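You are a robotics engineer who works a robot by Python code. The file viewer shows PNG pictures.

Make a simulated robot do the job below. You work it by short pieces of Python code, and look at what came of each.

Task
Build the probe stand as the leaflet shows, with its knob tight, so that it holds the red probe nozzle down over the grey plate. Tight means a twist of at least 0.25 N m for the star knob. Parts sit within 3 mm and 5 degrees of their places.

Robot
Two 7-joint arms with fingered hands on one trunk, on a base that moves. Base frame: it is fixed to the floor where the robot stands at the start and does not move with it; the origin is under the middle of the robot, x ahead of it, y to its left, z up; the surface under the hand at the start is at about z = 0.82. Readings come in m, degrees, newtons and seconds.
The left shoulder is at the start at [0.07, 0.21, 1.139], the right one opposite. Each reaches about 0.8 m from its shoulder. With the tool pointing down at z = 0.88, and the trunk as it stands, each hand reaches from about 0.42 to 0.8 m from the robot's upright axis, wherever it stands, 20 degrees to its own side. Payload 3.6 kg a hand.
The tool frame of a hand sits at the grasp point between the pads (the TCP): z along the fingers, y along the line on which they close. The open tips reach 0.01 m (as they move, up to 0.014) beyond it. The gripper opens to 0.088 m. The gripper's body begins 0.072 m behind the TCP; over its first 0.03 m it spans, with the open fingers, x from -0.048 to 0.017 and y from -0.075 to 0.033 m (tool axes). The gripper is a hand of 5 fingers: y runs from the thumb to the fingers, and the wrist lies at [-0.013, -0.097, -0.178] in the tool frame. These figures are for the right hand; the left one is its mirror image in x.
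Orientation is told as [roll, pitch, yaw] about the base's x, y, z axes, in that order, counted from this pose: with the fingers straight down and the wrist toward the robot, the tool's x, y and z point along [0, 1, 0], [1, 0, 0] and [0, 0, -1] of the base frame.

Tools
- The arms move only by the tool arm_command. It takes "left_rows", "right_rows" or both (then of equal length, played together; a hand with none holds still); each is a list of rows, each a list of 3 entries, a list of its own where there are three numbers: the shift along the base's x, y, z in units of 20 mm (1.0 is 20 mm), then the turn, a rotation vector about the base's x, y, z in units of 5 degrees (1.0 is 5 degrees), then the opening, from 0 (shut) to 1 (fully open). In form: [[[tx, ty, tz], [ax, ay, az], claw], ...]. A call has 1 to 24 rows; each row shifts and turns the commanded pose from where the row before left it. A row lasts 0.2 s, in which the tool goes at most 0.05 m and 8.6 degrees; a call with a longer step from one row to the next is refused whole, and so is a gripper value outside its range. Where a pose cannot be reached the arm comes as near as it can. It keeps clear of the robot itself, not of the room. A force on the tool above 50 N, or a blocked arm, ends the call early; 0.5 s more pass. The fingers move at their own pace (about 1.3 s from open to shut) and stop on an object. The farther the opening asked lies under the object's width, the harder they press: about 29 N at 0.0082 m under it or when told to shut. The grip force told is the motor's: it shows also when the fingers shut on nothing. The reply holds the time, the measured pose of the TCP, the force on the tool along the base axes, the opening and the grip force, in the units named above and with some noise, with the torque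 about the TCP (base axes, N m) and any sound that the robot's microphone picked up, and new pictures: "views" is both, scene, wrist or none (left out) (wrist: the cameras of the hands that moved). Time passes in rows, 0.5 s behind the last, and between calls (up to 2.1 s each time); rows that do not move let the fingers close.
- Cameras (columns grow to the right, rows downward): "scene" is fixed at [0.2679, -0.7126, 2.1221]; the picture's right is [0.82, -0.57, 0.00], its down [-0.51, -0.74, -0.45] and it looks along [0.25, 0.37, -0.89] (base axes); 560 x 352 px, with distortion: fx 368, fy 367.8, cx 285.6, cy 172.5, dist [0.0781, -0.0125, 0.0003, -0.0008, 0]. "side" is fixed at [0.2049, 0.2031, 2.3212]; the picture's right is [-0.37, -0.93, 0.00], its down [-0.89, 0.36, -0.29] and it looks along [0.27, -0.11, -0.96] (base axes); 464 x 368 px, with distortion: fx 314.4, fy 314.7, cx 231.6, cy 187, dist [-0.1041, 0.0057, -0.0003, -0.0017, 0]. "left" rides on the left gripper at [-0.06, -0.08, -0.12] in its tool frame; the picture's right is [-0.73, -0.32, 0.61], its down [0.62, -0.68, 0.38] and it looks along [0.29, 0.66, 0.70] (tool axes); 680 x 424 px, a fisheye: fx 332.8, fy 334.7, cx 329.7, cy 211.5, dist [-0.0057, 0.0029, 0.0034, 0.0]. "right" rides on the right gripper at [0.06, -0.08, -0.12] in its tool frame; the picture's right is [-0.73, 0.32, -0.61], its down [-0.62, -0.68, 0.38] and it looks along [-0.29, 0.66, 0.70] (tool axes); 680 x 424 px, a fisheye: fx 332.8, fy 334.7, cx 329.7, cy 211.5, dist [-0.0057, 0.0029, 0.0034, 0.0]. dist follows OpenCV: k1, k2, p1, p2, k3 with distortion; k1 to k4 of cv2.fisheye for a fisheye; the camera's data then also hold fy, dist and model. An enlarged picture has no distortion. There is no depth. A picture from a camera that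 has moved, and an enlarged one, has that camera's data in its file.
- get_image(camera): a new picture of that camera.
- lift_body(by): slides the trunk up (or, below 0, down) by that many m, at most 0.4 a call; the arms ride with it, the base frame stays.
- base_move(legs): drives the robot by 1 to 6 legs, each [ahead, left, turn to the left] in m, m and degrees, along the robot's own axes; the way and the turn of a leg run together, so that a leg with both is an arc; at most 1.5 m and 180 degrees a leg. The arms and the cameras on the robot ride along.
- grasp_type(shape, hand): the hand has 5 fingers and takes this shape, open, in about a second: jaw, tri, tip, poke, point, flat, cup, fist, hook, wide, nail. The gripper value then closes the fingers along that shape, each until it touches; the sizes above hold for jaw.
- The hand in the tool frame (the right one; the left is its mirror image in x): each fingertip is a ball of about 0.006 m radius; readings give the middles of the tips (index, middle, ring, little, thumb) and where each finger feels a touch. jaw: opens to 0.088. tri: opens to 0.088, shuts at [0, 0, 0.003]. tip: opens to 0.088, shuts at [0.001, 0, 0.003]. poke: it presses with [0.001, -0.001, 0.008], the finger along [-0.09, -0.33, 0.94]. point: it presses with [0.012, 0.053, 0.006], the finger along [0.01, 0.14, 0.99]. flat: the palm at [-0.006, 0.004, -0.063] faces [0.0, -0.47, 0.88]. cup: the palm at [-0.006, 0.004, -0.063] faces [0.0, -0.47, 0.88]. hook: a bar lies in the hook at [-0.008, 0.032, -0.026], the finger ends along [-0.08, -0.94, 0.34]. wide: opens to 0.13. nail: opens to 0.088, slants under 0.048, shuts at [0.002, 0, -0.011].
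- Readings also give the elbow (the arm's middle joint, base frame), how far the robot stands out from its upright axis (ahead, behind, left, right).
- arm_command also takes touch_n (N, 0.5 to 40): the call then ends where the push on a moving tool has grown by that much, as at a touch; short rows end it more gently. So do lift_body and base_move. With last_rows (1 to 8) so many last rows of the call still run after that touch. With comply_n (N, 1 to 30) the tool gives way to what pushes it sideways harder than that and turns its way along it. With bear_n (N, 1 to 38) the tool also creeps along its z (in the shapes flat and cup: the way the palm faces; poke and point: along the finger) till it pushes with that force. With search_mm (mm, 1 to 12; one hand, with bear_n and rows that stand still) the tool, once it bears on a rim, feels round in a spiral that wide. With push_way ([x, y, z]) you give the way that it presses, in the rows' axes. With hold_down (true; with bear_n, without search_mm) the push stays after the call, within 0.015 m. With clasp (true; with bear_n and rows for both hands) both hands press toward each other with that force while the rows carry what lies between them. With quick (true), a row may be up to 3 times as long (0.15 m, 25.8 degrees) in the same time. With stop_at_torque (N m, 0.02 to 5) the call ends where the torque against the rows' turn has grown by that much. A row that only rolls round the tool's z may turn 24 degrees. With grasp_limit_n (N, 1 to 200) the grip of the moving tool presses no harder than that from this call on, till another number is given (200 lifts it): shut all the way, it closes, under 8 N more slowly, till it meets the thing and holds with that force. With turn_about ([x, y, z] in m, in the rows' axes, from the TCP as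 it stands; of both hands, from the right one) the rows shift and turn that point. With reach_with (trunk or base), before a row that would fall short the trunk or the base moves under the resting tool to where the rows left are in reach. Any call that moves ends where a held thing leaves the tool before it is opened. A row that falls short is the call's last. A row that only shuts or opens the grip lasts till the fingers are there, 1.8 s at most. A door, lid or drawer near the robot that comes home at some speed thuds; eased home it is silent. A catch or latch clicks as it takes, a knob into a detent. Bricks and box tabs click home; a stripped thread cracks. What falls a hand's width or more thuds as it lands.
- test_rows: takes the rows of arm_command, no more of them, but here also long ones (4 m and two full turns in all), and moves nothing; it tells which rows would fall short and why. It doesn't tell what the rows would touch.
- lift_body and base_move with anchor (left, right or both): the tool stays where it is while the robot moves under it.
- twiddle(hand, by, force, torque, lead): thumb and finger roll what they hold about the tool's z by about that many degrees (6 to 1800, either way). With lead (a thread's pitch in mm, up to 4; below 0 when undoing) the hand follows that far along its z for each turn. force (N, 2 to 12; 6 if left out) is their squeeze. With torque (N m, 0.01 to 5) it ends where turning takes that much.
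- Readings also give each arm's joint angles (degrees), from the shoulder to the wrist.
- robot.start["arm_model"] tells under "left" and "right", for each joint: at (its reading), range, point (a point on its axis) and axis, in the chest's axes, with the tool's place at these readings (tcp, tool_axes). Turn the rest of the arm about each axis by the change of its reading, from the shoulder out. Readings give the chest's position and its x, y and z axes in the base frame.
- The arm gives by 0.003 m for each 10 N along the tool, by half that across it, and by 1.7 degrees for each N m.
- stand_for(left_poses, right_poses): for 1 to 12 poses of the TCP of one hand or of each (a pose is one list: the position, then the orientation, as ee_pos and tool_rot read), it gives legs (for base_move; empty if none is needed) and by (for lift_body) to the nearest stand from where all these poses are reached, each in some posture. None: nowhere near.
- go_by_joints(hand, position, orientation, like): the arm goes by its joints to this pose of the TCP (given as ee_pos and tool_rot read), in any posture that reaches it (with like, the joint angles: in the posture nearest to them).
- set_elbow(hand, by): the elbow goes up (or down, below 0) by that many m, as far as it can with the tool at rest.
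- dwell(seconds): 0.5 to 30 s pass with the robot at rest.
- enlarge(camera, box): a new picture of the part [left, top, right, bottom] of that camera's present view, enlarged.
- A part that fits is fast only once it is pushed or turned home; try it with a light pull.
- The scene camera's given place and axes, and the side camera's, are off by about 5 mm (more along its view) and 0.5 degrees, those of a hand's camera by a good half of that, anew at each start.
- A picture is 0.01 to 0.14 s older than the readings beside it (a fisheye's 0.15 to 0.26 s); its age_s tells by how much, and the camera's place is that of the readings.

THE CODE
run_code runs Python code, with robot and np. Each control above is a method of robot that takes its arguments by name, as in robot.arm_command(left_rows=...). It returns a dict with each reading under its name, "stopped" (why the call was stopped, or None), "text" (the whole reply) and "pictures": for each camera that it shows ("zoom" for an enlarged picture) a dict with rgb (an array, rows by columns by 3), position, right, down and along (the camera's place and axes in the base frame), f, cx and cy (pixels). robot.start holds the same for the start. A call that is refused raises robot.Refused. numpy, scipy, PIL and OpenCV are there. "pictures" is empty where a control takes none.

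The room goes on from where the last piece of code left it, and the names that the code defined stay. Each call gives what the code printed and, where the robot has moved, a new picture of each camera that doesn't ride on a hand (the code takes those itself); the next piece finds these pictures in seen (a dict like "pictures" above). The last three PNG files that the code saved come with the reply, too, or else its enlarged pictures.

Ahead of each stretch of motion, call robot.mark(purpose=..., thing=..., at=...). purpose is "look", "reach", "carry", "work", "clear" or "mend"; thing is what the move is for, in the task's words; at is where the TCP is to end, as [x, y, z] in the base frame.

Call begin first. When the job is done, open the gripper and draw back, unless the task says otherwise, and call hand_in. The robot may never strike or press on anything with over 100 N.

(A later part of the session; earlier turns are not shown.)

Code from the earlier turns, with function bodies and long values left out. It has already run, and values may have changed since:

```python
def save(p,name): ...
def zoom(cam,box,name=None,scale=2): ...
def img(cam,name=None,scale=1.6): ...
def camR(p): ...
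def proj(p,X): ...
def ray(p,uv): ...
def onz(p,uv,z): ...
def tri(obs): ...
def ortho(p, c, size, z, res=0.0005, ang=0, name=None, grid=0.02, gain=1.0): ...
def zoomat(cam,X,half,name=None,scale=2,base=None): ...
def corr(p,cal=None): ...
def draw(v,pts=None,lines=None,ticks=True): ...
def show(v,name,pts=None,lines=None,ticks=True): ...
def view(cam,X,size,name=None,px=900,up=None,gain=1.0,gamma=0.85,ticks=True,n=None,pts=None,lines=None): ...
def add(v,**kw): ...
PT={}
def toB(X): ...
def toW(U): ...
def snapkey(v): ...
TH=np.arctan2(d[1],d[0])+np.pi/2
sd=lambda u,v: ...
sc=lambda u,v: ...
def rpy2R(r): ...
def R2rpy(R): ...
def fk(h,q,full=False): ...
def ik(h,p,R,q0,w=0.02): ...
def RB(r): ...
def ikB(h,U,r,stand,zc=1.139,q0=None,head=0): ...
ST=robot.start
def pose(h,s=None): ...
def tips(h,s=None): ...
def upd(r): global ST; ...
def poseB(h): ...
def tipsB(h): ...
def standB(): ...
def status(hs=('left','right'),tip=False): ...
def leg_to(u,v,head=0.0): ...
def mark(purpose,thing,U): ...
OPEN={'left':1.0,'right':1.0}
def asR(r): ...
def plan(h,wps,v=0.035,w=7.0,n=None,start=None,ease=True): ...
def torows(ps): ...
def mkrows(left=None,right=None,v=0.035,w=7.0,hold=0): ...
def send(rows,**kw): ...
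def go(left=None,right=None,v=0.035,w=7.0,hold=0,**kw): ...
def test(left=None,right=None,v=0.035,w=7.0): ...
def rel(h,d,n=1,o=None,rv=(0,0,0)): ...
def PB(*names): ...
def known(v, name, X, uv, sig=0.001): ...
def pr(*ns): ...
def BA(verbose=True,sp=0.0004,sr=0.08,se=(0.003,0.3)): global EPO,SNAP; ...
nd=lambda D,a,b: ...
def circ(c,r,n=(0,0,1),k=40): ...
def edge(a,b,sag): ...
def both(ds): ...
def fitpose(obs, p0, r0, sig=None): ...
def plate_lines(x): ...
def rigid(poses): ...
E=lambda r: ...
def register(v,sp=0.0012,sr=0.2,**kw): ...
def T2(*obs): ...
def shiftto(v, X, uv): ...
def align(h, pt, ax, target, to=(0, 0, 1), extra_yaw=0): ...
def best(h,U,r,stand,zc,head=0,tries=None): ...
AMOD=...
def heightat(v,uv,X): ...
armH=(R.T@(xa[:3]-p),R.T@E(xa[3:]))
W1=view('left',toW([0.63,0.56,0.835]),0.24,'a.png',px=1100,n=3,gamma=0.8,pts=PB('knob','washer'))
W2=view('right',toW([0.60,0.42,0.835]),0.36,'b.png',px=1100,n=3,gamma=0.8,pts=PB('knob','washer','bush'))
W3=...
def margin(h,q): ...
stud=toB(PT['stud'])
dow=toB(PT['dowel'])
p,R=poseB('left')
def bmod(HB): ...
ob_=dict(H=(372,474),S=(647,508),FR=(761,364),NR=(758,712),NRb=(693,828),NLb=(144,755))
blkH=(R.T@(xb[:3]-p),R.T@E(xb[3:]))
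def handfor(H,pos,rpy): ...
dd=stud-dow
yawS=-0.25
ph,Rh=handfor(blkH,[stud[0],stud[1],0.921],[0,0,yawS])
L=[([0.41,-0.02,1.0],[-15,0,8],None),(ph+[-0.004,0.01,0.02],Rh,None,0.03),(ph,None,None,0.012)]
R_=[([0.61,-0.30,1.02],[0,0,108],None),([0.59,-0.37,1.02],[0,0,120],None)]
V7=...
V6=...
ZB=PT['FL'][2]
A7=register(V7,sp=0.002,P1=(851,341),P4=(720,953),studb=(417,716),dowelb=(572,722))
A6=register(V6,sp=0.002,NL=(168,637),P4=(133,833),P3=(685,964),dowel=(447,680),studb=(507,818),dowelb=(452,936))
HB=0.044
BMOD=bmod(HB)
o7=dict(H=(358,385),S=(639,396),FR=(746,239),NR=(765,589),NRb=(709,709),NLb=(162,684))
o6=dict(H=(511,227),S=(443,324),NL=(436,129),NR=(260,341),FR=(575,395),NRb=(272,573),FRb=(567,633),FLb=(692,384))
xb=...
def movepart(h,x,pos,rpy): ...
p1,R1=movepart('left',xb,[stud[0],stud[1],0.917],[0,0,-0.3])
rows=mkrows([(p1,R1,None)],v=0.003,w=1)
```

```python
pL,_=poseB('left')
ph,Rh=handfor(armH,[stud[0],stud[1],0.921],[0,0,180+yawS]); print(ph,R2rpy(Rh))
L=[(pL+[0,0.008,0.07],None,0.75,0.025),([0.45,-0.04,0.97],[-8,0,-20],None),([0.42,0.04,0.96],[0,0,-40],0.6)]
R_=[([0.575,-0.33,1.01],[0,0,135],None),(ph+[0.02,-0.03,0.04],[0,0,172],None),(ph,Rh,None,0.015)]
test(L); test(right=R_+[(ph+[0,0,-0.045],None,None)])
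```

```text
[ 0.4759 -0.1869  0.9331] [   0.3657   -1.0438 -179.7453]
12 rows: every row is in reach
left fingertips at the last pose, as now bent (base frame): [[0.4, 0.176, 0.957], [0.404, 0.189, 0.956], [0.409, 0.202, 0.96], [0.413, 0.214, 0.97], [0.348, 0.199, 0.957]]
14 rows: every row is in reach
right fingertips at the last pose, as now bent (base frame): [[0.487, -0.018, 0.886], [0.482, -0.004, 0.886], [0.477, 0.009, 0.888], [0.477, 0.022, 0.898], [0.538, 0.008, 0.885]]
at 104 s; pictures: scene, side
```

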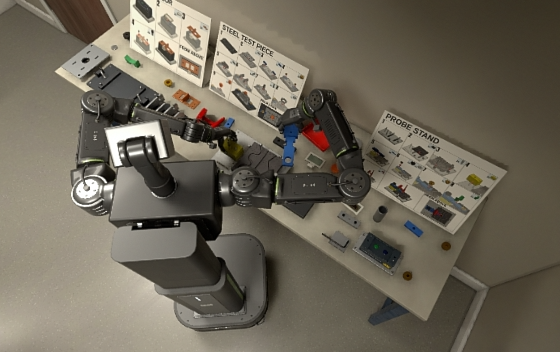

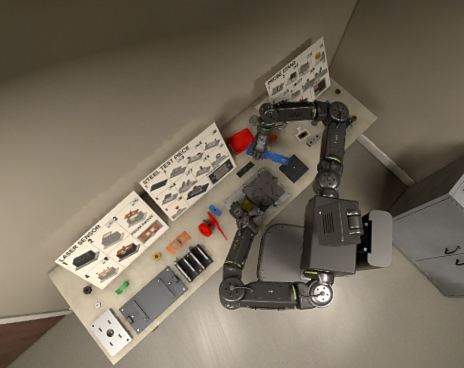

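```python
mark('clear','yellow block',[0.42,0.04,0.96])
send(dict(left_rows=rel('left',[0,0,0],1,o=0.74)))
mark('carry','blue arm',ph+[0,0,-0.044])
go(L,R_,hold=3); status()
V7=view('left',toW([0.477,-0.20,0.90]),0.20,'a.png',px=1100,n=2,gamma=0.8,up=[0,0,1],pts=PB('stud','dowel','P3','P4','FL','NL','P1','P2'))
V6=view('right',toW([0.477,-0.23,0.91]),0.22,'b.png',px=1100,n=3,gamma=0.7,up=[-np.cos(TH),-np.sin(TH),0],pts=PB('stud','dowel','P3','P4','FL','NL','P1','P2'))
```

```text
t 111.1 stopped: None stand [ 0.1006 -0.2978] 38.48 chest z 1.1617
left [0.4206 0.041  0.9595] [  0.    0.  -39.7] F [-0.5  0.6 -0.1] T [-0.02 -0.03  0.  ] open 0.0528 grip 0.1 q [ 104.   45. -112.  112.  107.  -40.  -20.]
right [ 0.4758 -0.1866  0.9338] [   0.3   -0.9 -179.7] F [ 0.1 -0.5 -1.9] T [-0.   -0.01  0.01] open 0.0376 grip 22.8 q [ 84.  52. -92. 113. 122. -81. -86.]
  | right_touch: [[0.0049, 0.0243, 0.0027], [-0.008, 0.0235, 0.0028], [-0.0233, 0.0229, 0.0015], [-0.0382, 0.0232, -0.0043], [-0.0006, -0.0261, 0.0023]]
  | left joints allow a turn about the tool's z of: [80.0, -180.0]
  | right joints allow a turn about the tool's z of: [80.0, -30.0]
at 111 s; pictures: scene, side, a.png, b.png
```

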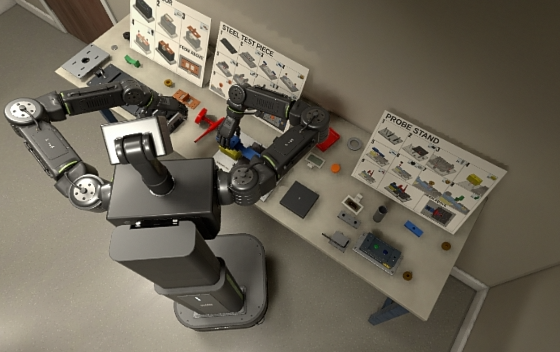

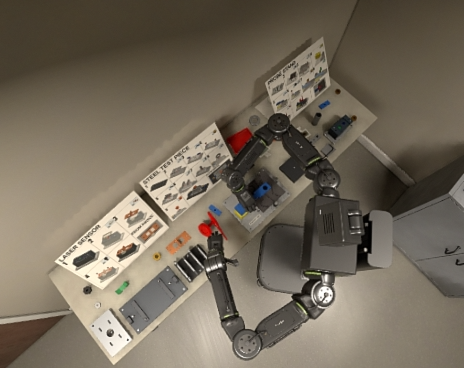

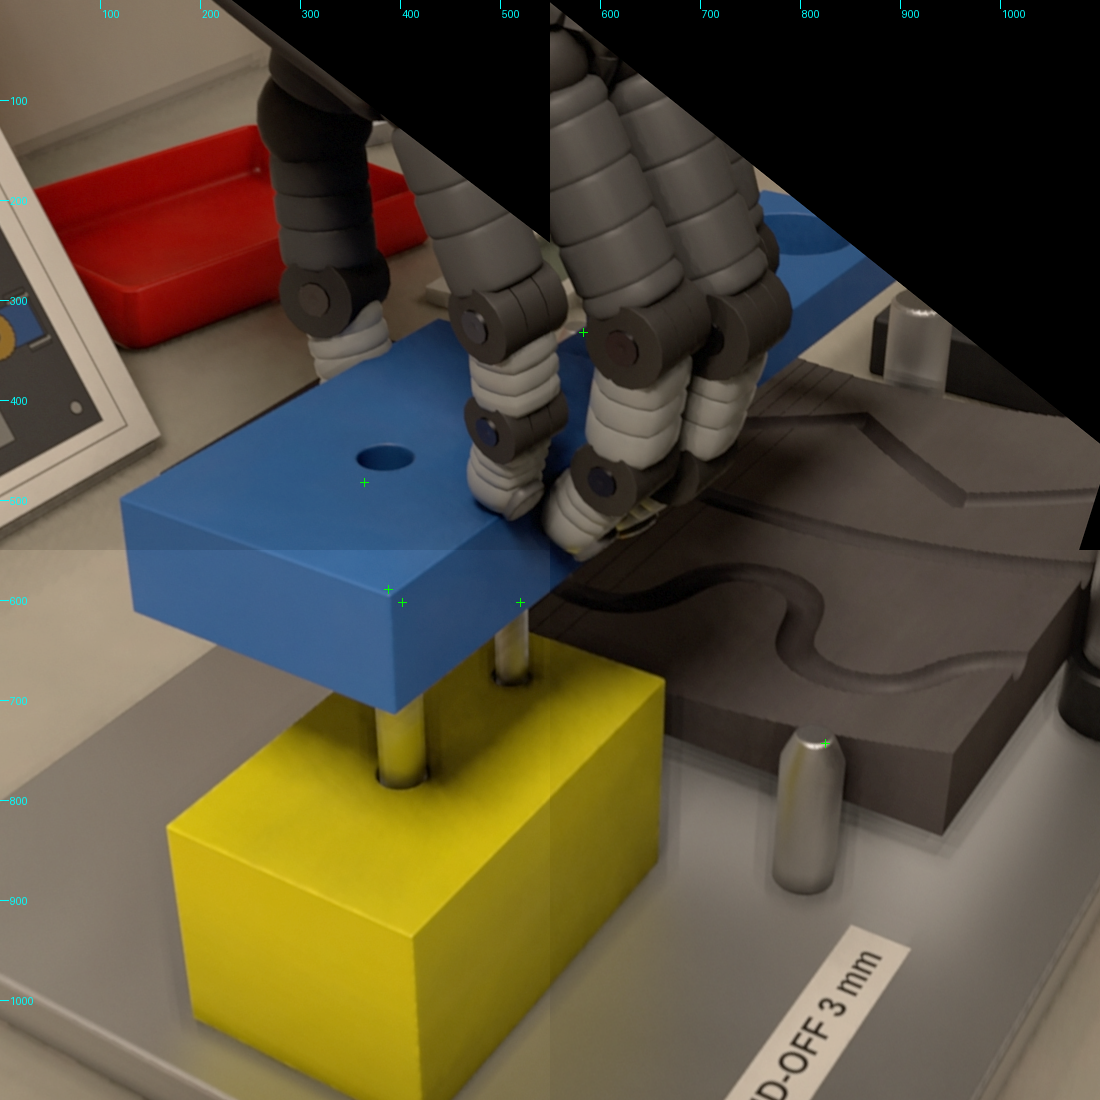

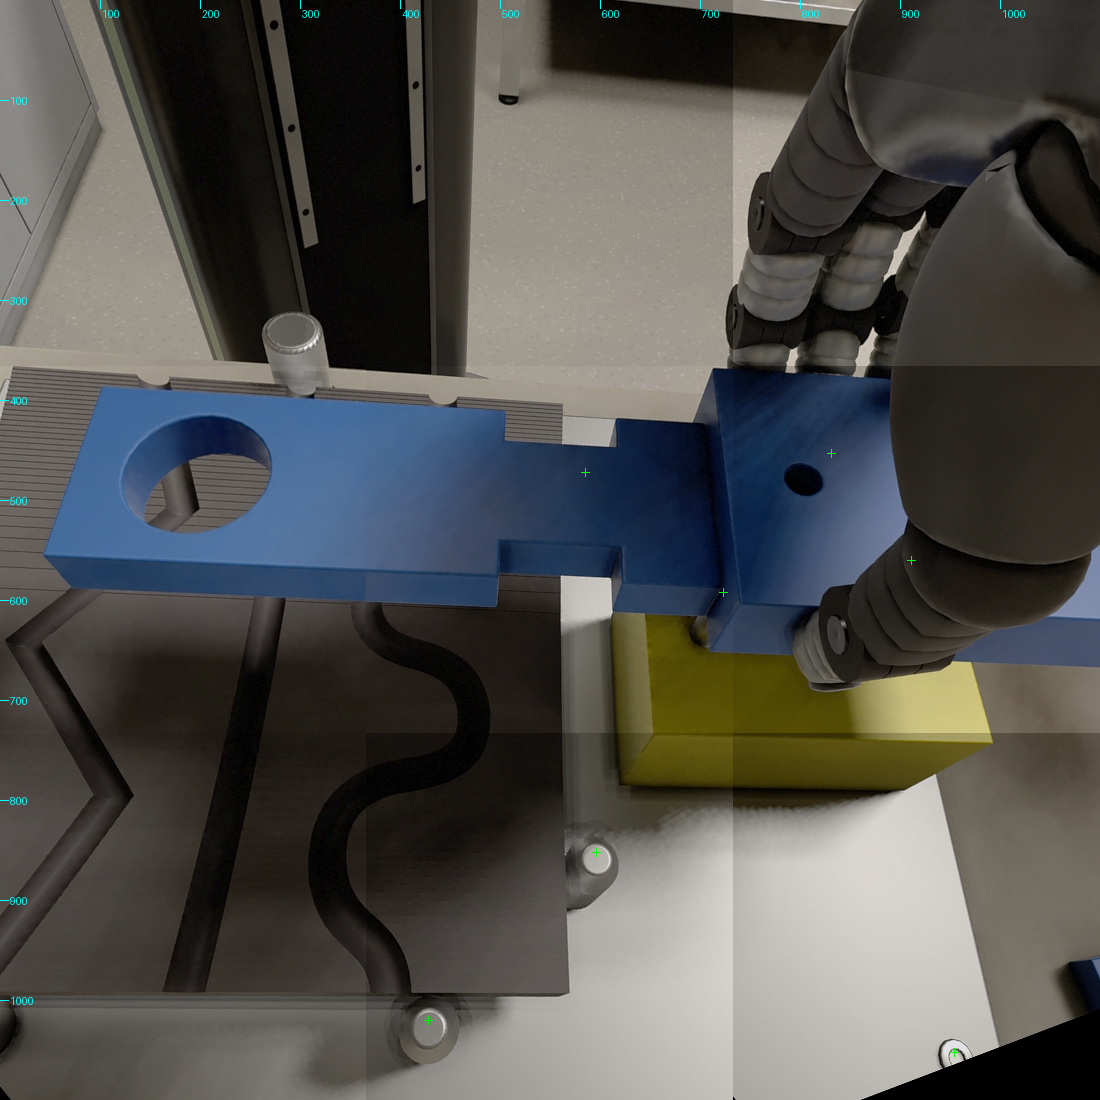

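```python
PT['studm']=np.r_[PT['stud'][:2],ZB+HB]; PT['dowelm']=np.r_[PT['dowel'][:2],ZB+HB]
for k in ('FL','FR','NL','NR','FLb','FRb','NRb','NLb'): PT['b'+k]=toW(np.r_[stud[:2],ZB]+E([0,0,yawS])@BMOD[k])
A6=register(V6,sp=0.002,P3=(596,858),P1=(429,1027),FL=(956,1057),bFR=(654,733),bFL=(992,741),bFRb=(620,784),bFLb=(905,790))
A7=register(V7,sp=0.002,P4=(815,736),studm=(401,776),dowelm=(511,678),bFL=(167,826),bNL=(414,936),bNR=(665,680),bFLb=(194,1018),bNRb=(659,862))
o6=dict(TF=(102,387),TN=(44,555),TNb=(73,588),B=(196,474),S=(803,479),FL=(714,368),NL=(740,603),NLb=(707,650))
o7=dict(H=(385,457),FR=(392,597),FRb=(397,713),NR=(121,498),NRb=(134,611),NL=(438,320))
for ob in ([(A7,AMOD[k],uv) for k,uv in o7.items()],[(A6,AMOD[k],uv) for k,uv in o6.items()]): fitpose(ob,[0.477,-0.156,0.921],[0,0,180])
xa=fitpose([(A7,AMOD[k],uv) for k,uv in o7.items()]+[(A6,AMOD[k],uv) for k,uv in o6.items()],[0.477,-0.156,0.921],[0,0,180]); print(stud,dow)
```

```text
reg [-0.25  0.04 -0.11] [-0.7  0.3  1.1] res mm 0.46
reg [ 0.08  0.03 -0.29] [-1.5  1.   0.7] res mm 0.43
pose [ 0.4734 -0.1518  0.9233] [ -1.25  -0.66 179.1 ] res 1.5
pose [ 0.4762 -0.1546  0.9215] [  0.19   0.4  179.93] res 3.6
pose [ 0.4761 -0.1547  0.9216] [ -0.05   0.03 179.81] res 3.5
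[ 0.477  -0.1556  0.913 ] [ 0.4767 -0.1897  0.8944]
at 111 s; pictures: none, as the robot has not moved
```

```python
p0=poseB('right')[0]
mark('carry','blue arm',p0+[0.001,-0.001,-0.044])
send(dict(right_rows=rel('right',[0.001,-0.001,-0.003],2)+rel('right',[0,0,-0.045],10)),touch_n=6); status(['right'],tip=True); print(poseB('right')[0]-p0)
```

```text
t 113.5 stopped: stopped in row 9 (right hand): the force on the tool changed by as much as was asked; the commanded pose now lies on the row's line, as far along as the tool got stand [ 0.1006 -0.2978] 38.48 chest z 1.163
right [ 0.4758 -0.187   0.9075] [   0.3   -0.9 -179.7] F [ 0.2 -0.6 -2. ] T [ 0.05 -0.01  0.03] open 0.0377 grip 21.5 q [ 82.  52. -95. 112. 120. -78. -88.]
   tips [[0.0051, 0.0268, 0.0023], [-0.0088, 0.0268, 0.0031], [-0.0236, 0.0272, 0.0018], [-0.0348, 0.022, -0.0094], [-0.0008, -0.0282, 0.0025]]
  | right_touch: [[0.0051, 0.0238, 0.004], [-0.0094, 0.0237, 0.0038], [-0.023, 0.0223, 0.0007], -, [-0.0002, -0.0266, 0.0035]]
  | right joints allow a turn about the tool's z of: [100.0, -120.0]
  | stopped in row 9 (right hand): the force on the tool changed by as much as was asked; the commanded pose now lies on the row's line, as far along as the tool got
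[-0.     -0.0004 -0.0263]
at 113 s; pictures: scene, side
```

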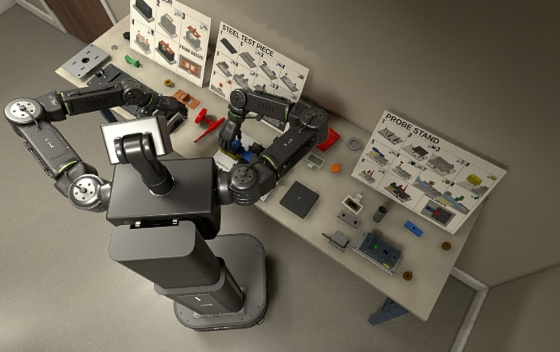

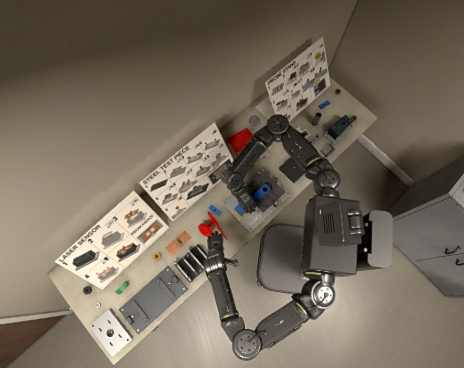

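```python
V7=view('left',toW([0.477,-0.18,0.89]),0.14,'a.png',px=1100,n=2,gamma=0.8,up=[0,0,1],pts=PB('stud','dowel','P4'))
V6=view('right',toW([0.477,-0.23,0.90]),0.22,'b.png',px=1100,n=3,gamma=0.7,up=[-np.cos(TH),-np.sin(TH),0],pts=PB('stud','dowel','P3','P4','FL','NL','P1','P2'))
```

```text
at 113 s; pictures: a.png, b.png
```

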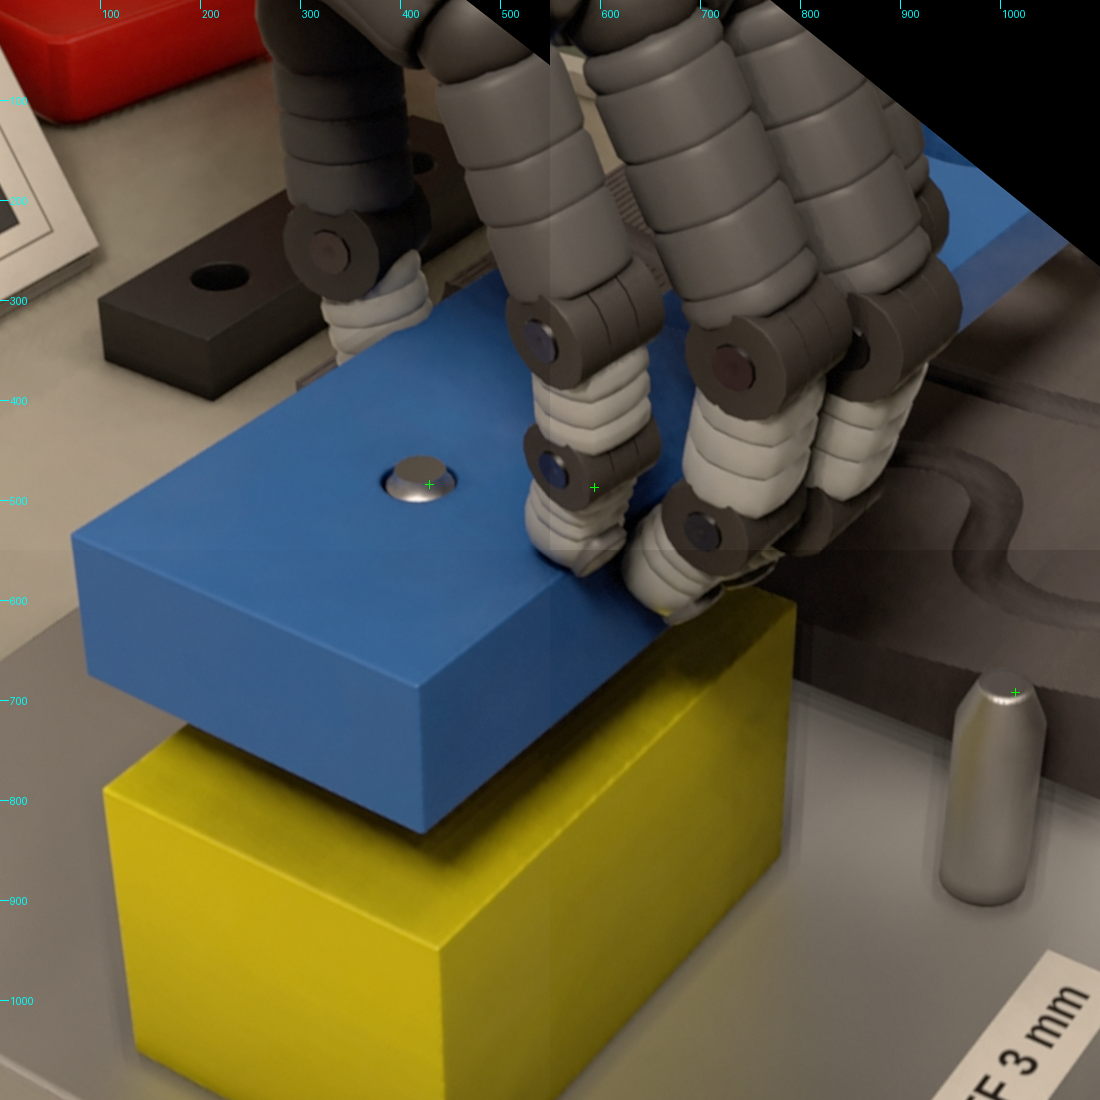

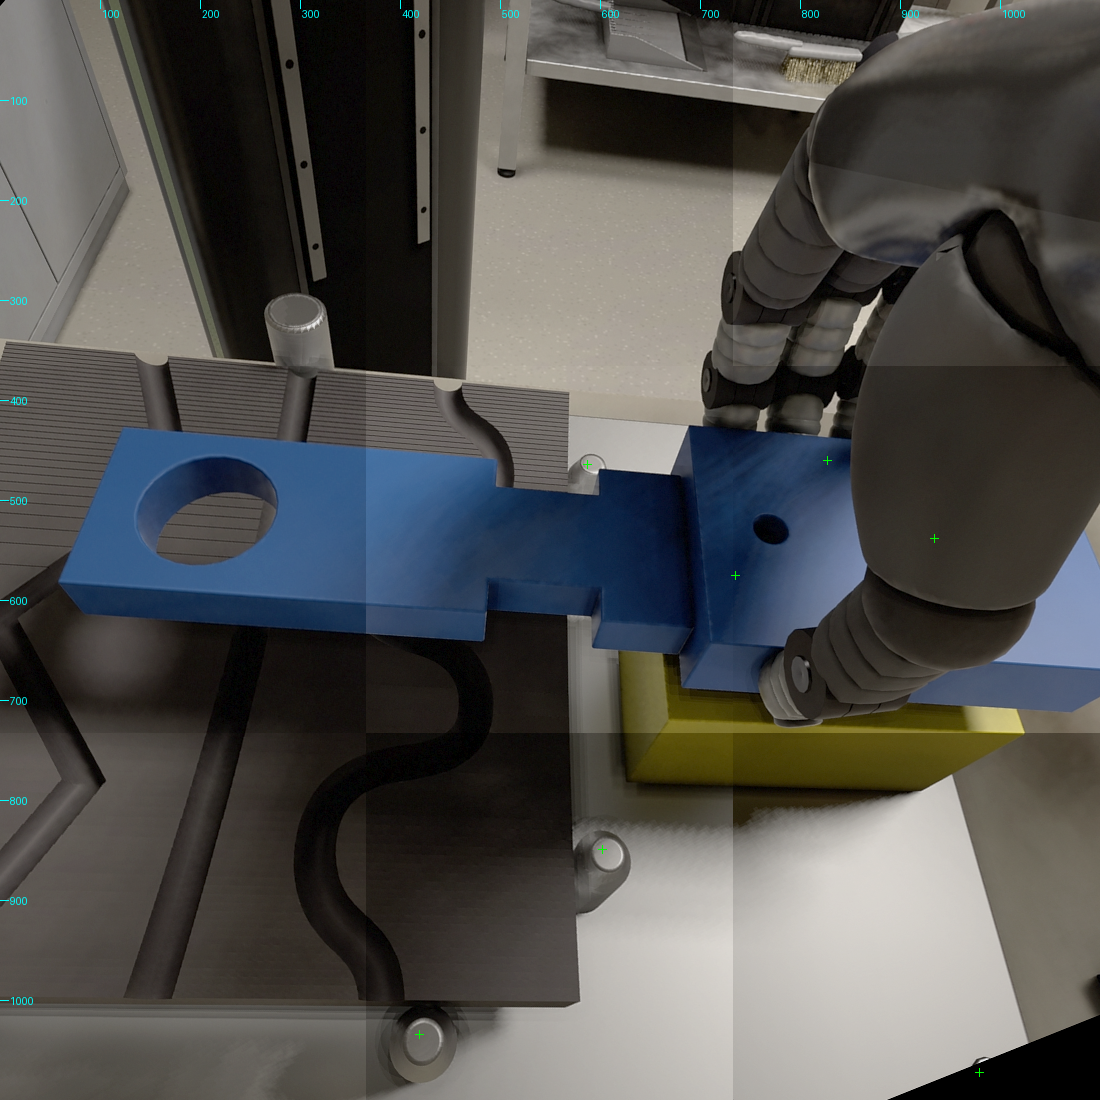

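```python
A6=register(V6,sp=0.002,P3=(607,853),P1=(423,1041),P4=(592,464),bFR=(667,725),bFL=(1024,733),bFRb=(627,782),bFLb=(921,790))
A7=register(V7,sp=0.002,P4=(1003,686),stud=(420,470),bFL=(103,790),bNL=(440,949),bNR=(796,602),bFLb=(136,1051),bNRb=(780,854))
o6=dict(TF=(123,427),TN=(59,582),TNb=(84,613),B=(206,510),S=(771,529),FL=(690,426),NL=(703,644),NLb=(680,686))
o7=dict(H=(418,483),FR=(419,687),FRb=(423,834),NR=(72,537),NRb=(88,674))
for ob in ([(A7,AMOD[k],uv) for k,uv in o7.items()],[(A6,AMOD[k],uv) for k,uv in o6.items()]): fitpose(ob,[0.477,-0.156,0.893],[0,0,180])
xa=fitpose([(A7,AMOD[k],uv) for k,uv in o7.items()]+[(A6,AMOD[k],uv) for k,uv in o6.items()],[0.477,-0.156,0.893],[0,0,180]); print(stud,dow,xa[:3]+E(xa[3:])@[0,0.034,0])
```

```text
reg [-0.22 -0.22 -0.04] [-1.5 -0.2 -0.8] res mm 1.36
reg [-0.05  0.03 -0.35] [ 0.   0.7 -0.5] res mm 0.97
pose [ 0.4749 -0.1537  0.8955] [ -1.18  -1.48 177.8 ] res 1.3
pose [ 0.4787 -0.157   0.8956] [ -0.15   0.23 178.62] res 4.0
pose [ 0.4779 -0.1568  0.8939] [  0.64  -0.06 178.99] res 3.4
[ 0.477  -0.1556  0.913 ] [ 0.4767 -0.1897  0.8944] [ 0.4773 -0.1908  0.8943]
at 113 s; pictures: none, as the robot has not moved
```

```python
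p0=poseB('right')[0]
mark('carry','blue arm',p0+[0,0,-0.017])
send(dict(right_rows=rel('right',[0.0003,0,-0.001],1,rv=[0,0,0.8])+rel('right',[0,0,-0.02],8)),touch_n=10); status(['right'],tip=True); print(poseB('right')[0]-p0)
```

```text
t 115.7 stopped: None stand [ 0.1006 -0.2978] 38.48 chest z 1.1607
right [ 0.4751 -0.1864  0.8901] [   0.3   -0.9 -179.2] F [-0.1  0.1  8.9] T [-0.02 -0.03  0.  ] open 0.0377 grip 22.5 q [  85.   51. -102.  110.  121.  -75.  -92.]
   tips [[0.0051, 0.0268, 0.0023], [-0.0083, 0.0272, 0.0028], [-0.0231, 0.0268, 0.0003], [-0.0358, 0.022, -0.0098], [-0.0002, -0.029, 0.0013]]
  | right_touch: [[0.0054, 0.0249, 0.0027], [-0.0091, 0.0239, 0.0031], [-0.023, 0.0225, 0.0001], [-0.0377, 0.0214, -0.0048], [0.0002, -0.0261, 0.0029]]
  | right joints allow a turn about the tool's z of: [110.0, -120.0]
[-0.0007  0.0006 -0.0174]
at 116 s; pictures: scene, side
```

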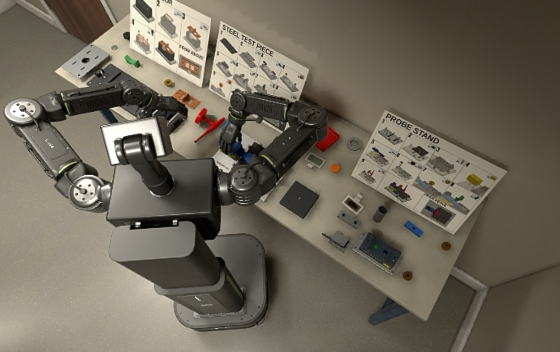

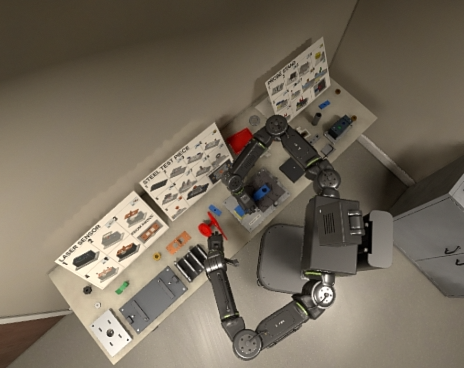

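```python
def relB(a,l,z):
    (u,v),hd=standB(); return np.r_[np.array([u,v])+E([0,0,hd])[:2,:2]@[a,l],z]
pR,_=poseB('right'); hd=standB()[1]
R_=[(pR+[0,0,0.055],None,None,0.022),([0.50,-0.19,0.98],[0,0,140],None),(relB(0.45,-0.17,0.98),[0,0,hd+20],0.7)]
L=[(relB(0.45,0.27,0.98),[0,0,hd-5],0.65)]
test(L,R_)
mark('clear','blue arm',relB(0.45,-0.17,0.98))
send(dict(right_rows=rel('right',[0,0,0.002],1,o=0.72)))
go(L,R_,w=8.3,hold=2); status()
V6=view('right',toW([0.477,-0.20,0.88]),0.24,'a.png',px=1100,n=3,gamma=0.7,pts=PB('stud','dowel','P3','P4','FL','NL','P1','P2'))
V6b=view('right',toW([0.477,-0.156,0.905]),0.04,'b.png',px=800,n=1,gamma=0.7,up=[0,0,1],pts=PB('stud'))
V9=view('side',toW([0.477,-0.25,0.88]),0.32,'c.png',px=1000,gamma=0.8)
```

```text
21 rows: every row is in reach
left fingertips at the last pose, as now bent (base frame): [[0.22, 0.305, 0.977], [0.209, 0.314, 0.977], [0.198, 0.323, 0.979], [0.189, 0.332, 0.99], [0.178, 0.255, 0.977]]
right fingertips at the last pose, as now bent (base frame): [[0.577, 0.086, 0.974], [0.591, 0.083, 0.974], [0.604, 0.081, 0.977], [0.616, 0.073, 0.987], [0.572, 0.03, 0.975]]
t 121.0 stopped: None stand [ 0.1006 -0.2978] 38.48 chest z 1.1542
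left [0.2827 0.1942 0.98  ] [-0.3  0.1 33.6] F [-0.1 -0.5  0. ] T [ 0.05 -0.01  0.  ] open 0.0563 grip 0.1 q [ 120.   78. -121.  133.   62.  -62.   57.]
right [ 0.5586 -0.1521  0.9794] [ 0.3  0.1 58.7] F [-0.7  0.5  0.5] T [0.02 0.03 0.02] open 0.0622 grip 0.2 q [ 114.   63. -116.  134.   63.  -57.   60.]
  | left joints allow a turn about the tool's z of: [120.0, -70.0]
  | right joints allow a turn about the tool's z of: [120.0, -130.0]
at 121 s; pictures: scene, side, a.png, b.png, c.png
```

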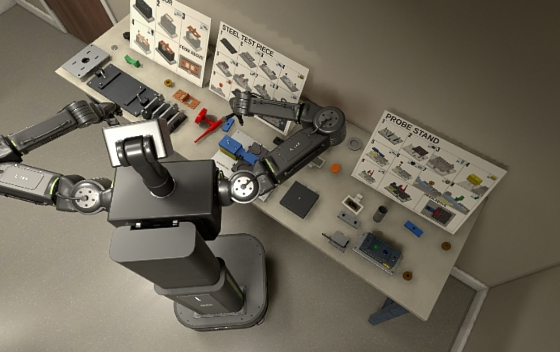

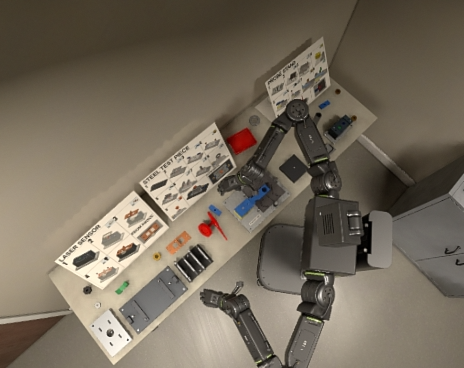

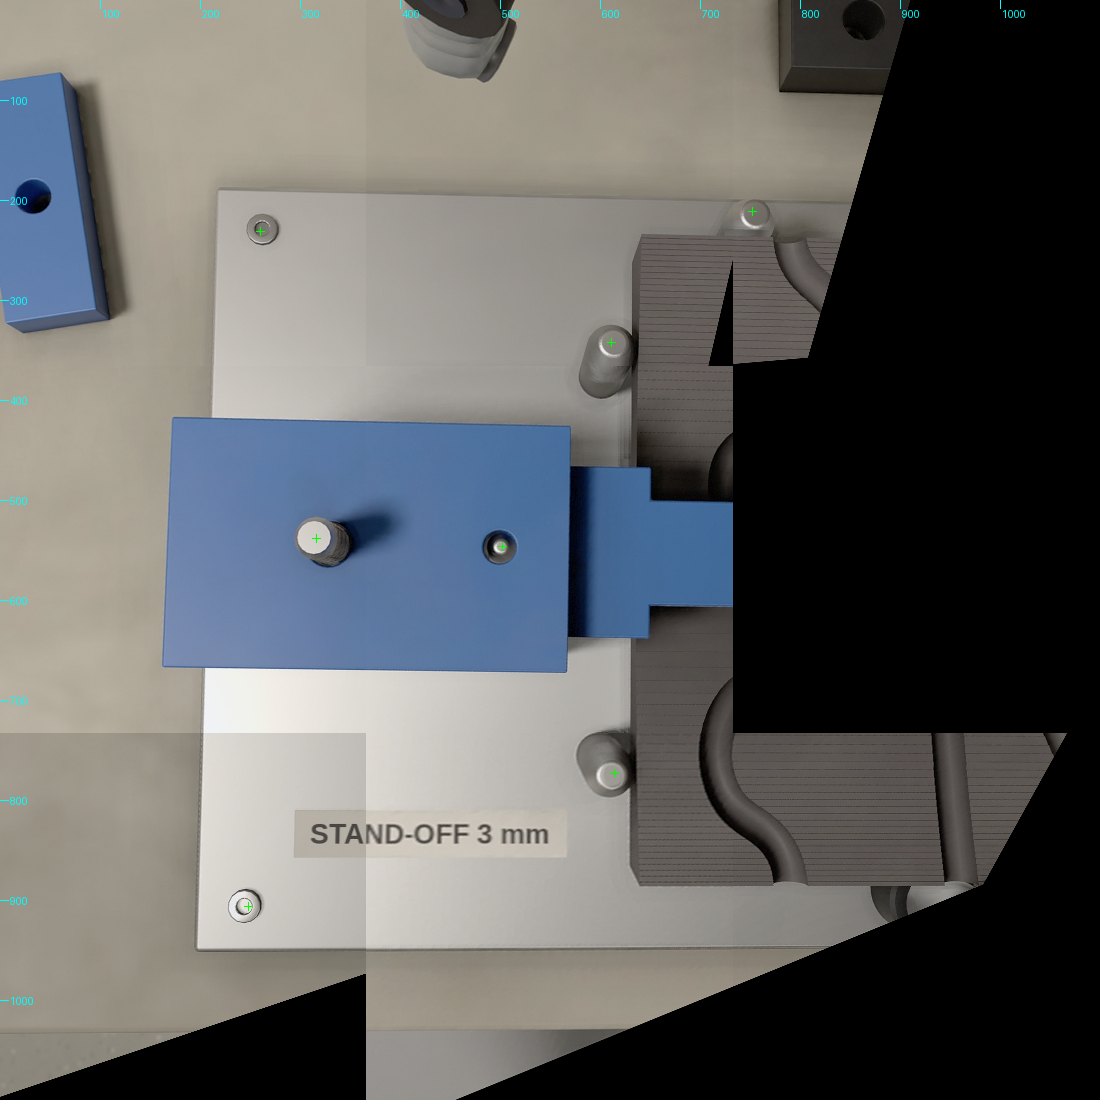

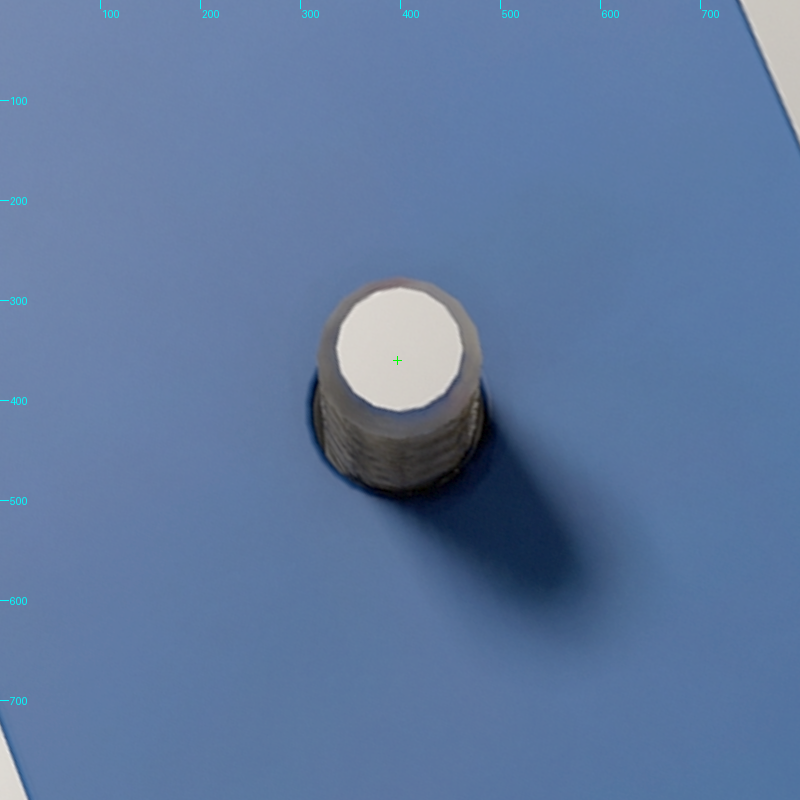

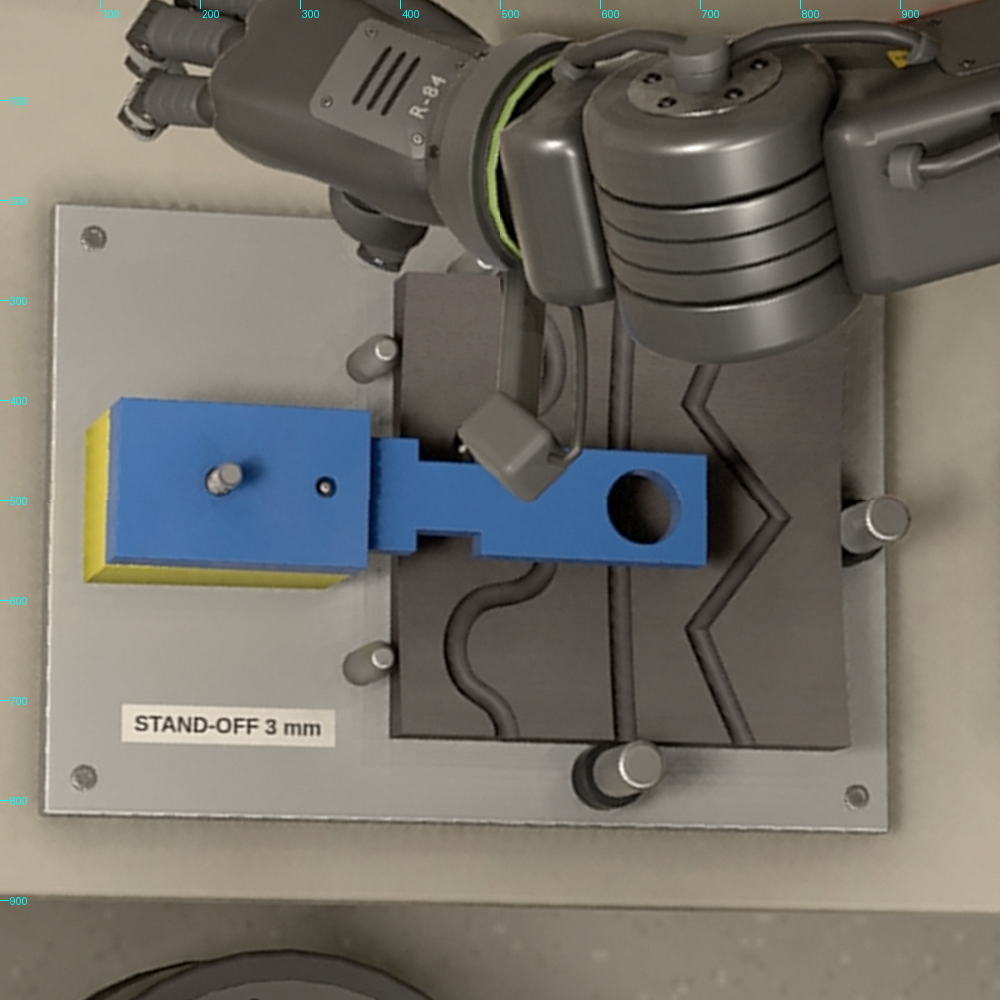

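```python
V6['ep']=1
add(V6,FL=(263,229),NL=(244,906),P1=(755,213),P3=(613,344),P4=(611,775),stud=(314,537),dowel=(500,547))
A6=register(V6,FL=(263,229),NL=(244,906),P1=(755,213),P3=(613,344),P4=(611,775),stud=(314,537),dowel=(500,547))
A9=register(V9,FL=(93,236),NL=(84,777),NR=(857,797),P3=(386,350),P4=(383,657),stud=(229,474))
xa=fitpose([(A6,AMOD[k],uv) for k,uv in dict(NR=(173,417),FR=(163,666),NL=(570,427),FL=(567,672),S=(500,547)).items()]+[(A9,AMOD[k],uv) for k,uv in dict(NR=(121,398),TN=(707,456),TF=(709,564),B=(645,507)).items()],[0.477,-0.156,0.877],[0,0,180],sig=[1,1,1,0.1,0.1,10])
print('big hole',xa[:3]+E(xa[3:])@[0,0.14,0], 'nominal',stud+E([0,0,180+yawS])@[0,0.14,0])
for n,(a,b,c) in dict(knob=((231,303),(176,435),(628,905)),washer=((190,662),(182,621),None)).items():
    print(n,toB(PT[n]),T2((W1,a),(W2,b)), None if c is None else toB(onz(corr(W3),c,0.8425)))
for st,hd in (((0.12,0.36),25),((0.10,0.42),20),((0.09,0.47),15)):
    print(st,hd,ikB('right',[0.607,0.634,0.83],[0,0,hd+25],st,1.15,np.array(ST['right_joint angles']),hd)[0].round(0),ikB('left',[0.69,0.627,0.835],[0,0,hd-15],st,1.15,np.array(ST['left_joint angles']),hd)[0].round(0))
```

```text
reg [ 0.06 -0.02  0.42] [-0.1 -0.6 -0.4] res mm 0.26
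reg [0.01 0.01 0.02] [ 0.1 -0.5 -0.6] res mm 0.47
pose [ 0.477  -0.1557  0.8791] [  0.04  -0.   179.21] res 3.1
big hole [ 0.4751 -0.2957  0.8792] nominal [ 0.4764 -0.2956  0.913 ]
knob [0.6894 0.6278 0.8423] (array([0.6947, 0.6355, 0.8398]), array([1.2, 1.2])) [0.6918 0.626  0.8425]
washer [0.6064 0.6347 0.8263] (array([0.6114, 0.6434, 0.8226]), array([0.5, 0.5])) None
(0.12, 0.36) 25 [  83.   15. -107.   86.   48.  -50.   66.] [  83.   14. -106.   71.   56.  -48.   61.]
(0.1, 0.42) 20 [  83.   18. -107.   90.   47.  -51.   67.] [  83.   13. -106.   71.   55.  -48.   62.]
(0.09, 0.47) 15 [  83.   19. -107.   92.   46.  -52.   69.] [  83.   14. -106.   73.   54.  -49.   63.]
at 121 s; pictures: none, as the robot has not moved
```

```python
wa=np.array([0.607,0.634,0.8225])
mark('reach','washer',wa+[0,0,0.002])
upd(robot.base_move(legs=[leg_to(0.10,0.42,20)])); status()
upd(robot.grasp_type(shape='nail',hand='right')); OPEN['right']=1.0; status(['right'],tip=True)
```

```text
t 125.3 stopped: None stand [0.101  0.4249] 19.78 chest z 1.1533
left [0.4299 0.8297 0.9784] [-0.3  0.2 14.9] F [-0.6  0.1  0.6] T [-0.01  0.04 -0.02] open 0.0563 grip 0.2 q [ 120.   78. -121.  133.   62.  -62.   58.]
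right [0.5806 0.4145 0.9788] [ 0.1  0.1 40. ] F [ 0.1  0.5 -0.5] T [-0.03  0.01  0.04] open 0.0622 grip 0.1 q [ 114.   63. -116.  134.   63.  -57.   60.]
t 126.2 stopped: None stand [0.101  0.4249] 19.78 chest z 1.1536
right [0.5791 0.4146 0.9793] [ 0.1  0.  40. ] F [ 0.5  0.5 -0.9] T [-0.    0.02 -0.03] open 0.0778 grip 0.0 q [ 114.   63. -116.  134.   63.  -57.   60.]
   tips [[0.0002, 0.0485, 0.0025], [-0.0072, -0.0034, -0.0377], [-0.0209, -0.0051, -0.0423], [-0.03, -0.0087, -0.045], [-0.0001, -0.0497, 0.0013]]
at 126 s; pictures: scene, side
```

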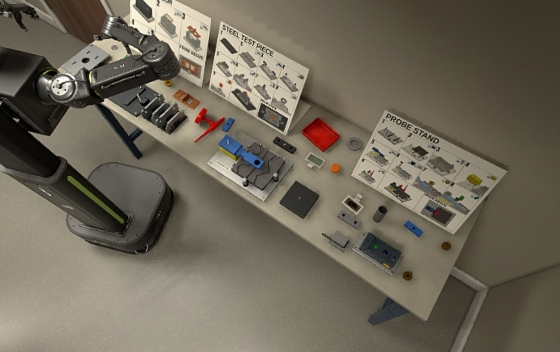

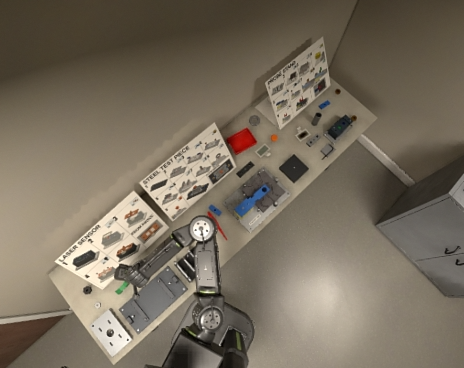

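```python
mark('reach','washer',wa+[0,0,0.002])
R_=[([0.595,0.60,0.92],[0,0,48],0.5),(wa+[0,0,0.03],[0,0,50],0.42,0.025)]
test(right=R_+[(wa,None,None)])
go(right=R_,hold=3); status(['right'],tip=True)
V6=view('right',toW(wa+[0,0,0.015]),0.11,'a.png',px=900,n=2,gamma=0.8,up=[0,0,1],pts=np.r_[PB('washer'),tips('right')[[0,4]]])
V7=view('left',toW(wa+[0,0,0.015]),0.14,'b.png',px=900,n=1,gamma=0.8,up=[0,0,1],pts=np.r_[PB('washer'),tips('right')[[0,4]]])
V9=view('side',toW(wa+[0.02,0,0.015]),0.18,'c.png',px=900,n=1,gamma=0.8,pts=np.r_[PB('washer','knob'),tips('right')[[0,4]]])
```

```text
11 rows: every row is in reach
right fingertips at the last pose, as now bent (base frame): [[0.358, 0.856, 0.82], [0.348, 0.804, 0.861], [0.36, 0.797, 0.865], [0.369, 0.792, 0.871], [0.326, 0.762, 0.821]]
t 129.8 stopped: None stand [0.101  0.4249] 19.78 chest z 1.1444
right [0.6096 0.6348 0.852 ] [ 0.1  0.1 49.9] F [-0.1  0.4  0. ] T [ 0.   -0.02  0.01] open 0.0376 grip 0.0 q [  93.   19. -114.   94.   54.  -44.   66.]
   tips [[0.0006, 0.024, -0.0107], [-0.0068, -0.003, -0.0398], [-0.0208, -0.006, -0.0461], [-0.0303, -0.0071, -0.0522], [0.0015, -0.0254, -0.0121]]
  | right joints allow a turn about the tool's z of: [100.0, -20.0]
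at 130 s; pictures: scene, side, a.png, b.png, c.png
```

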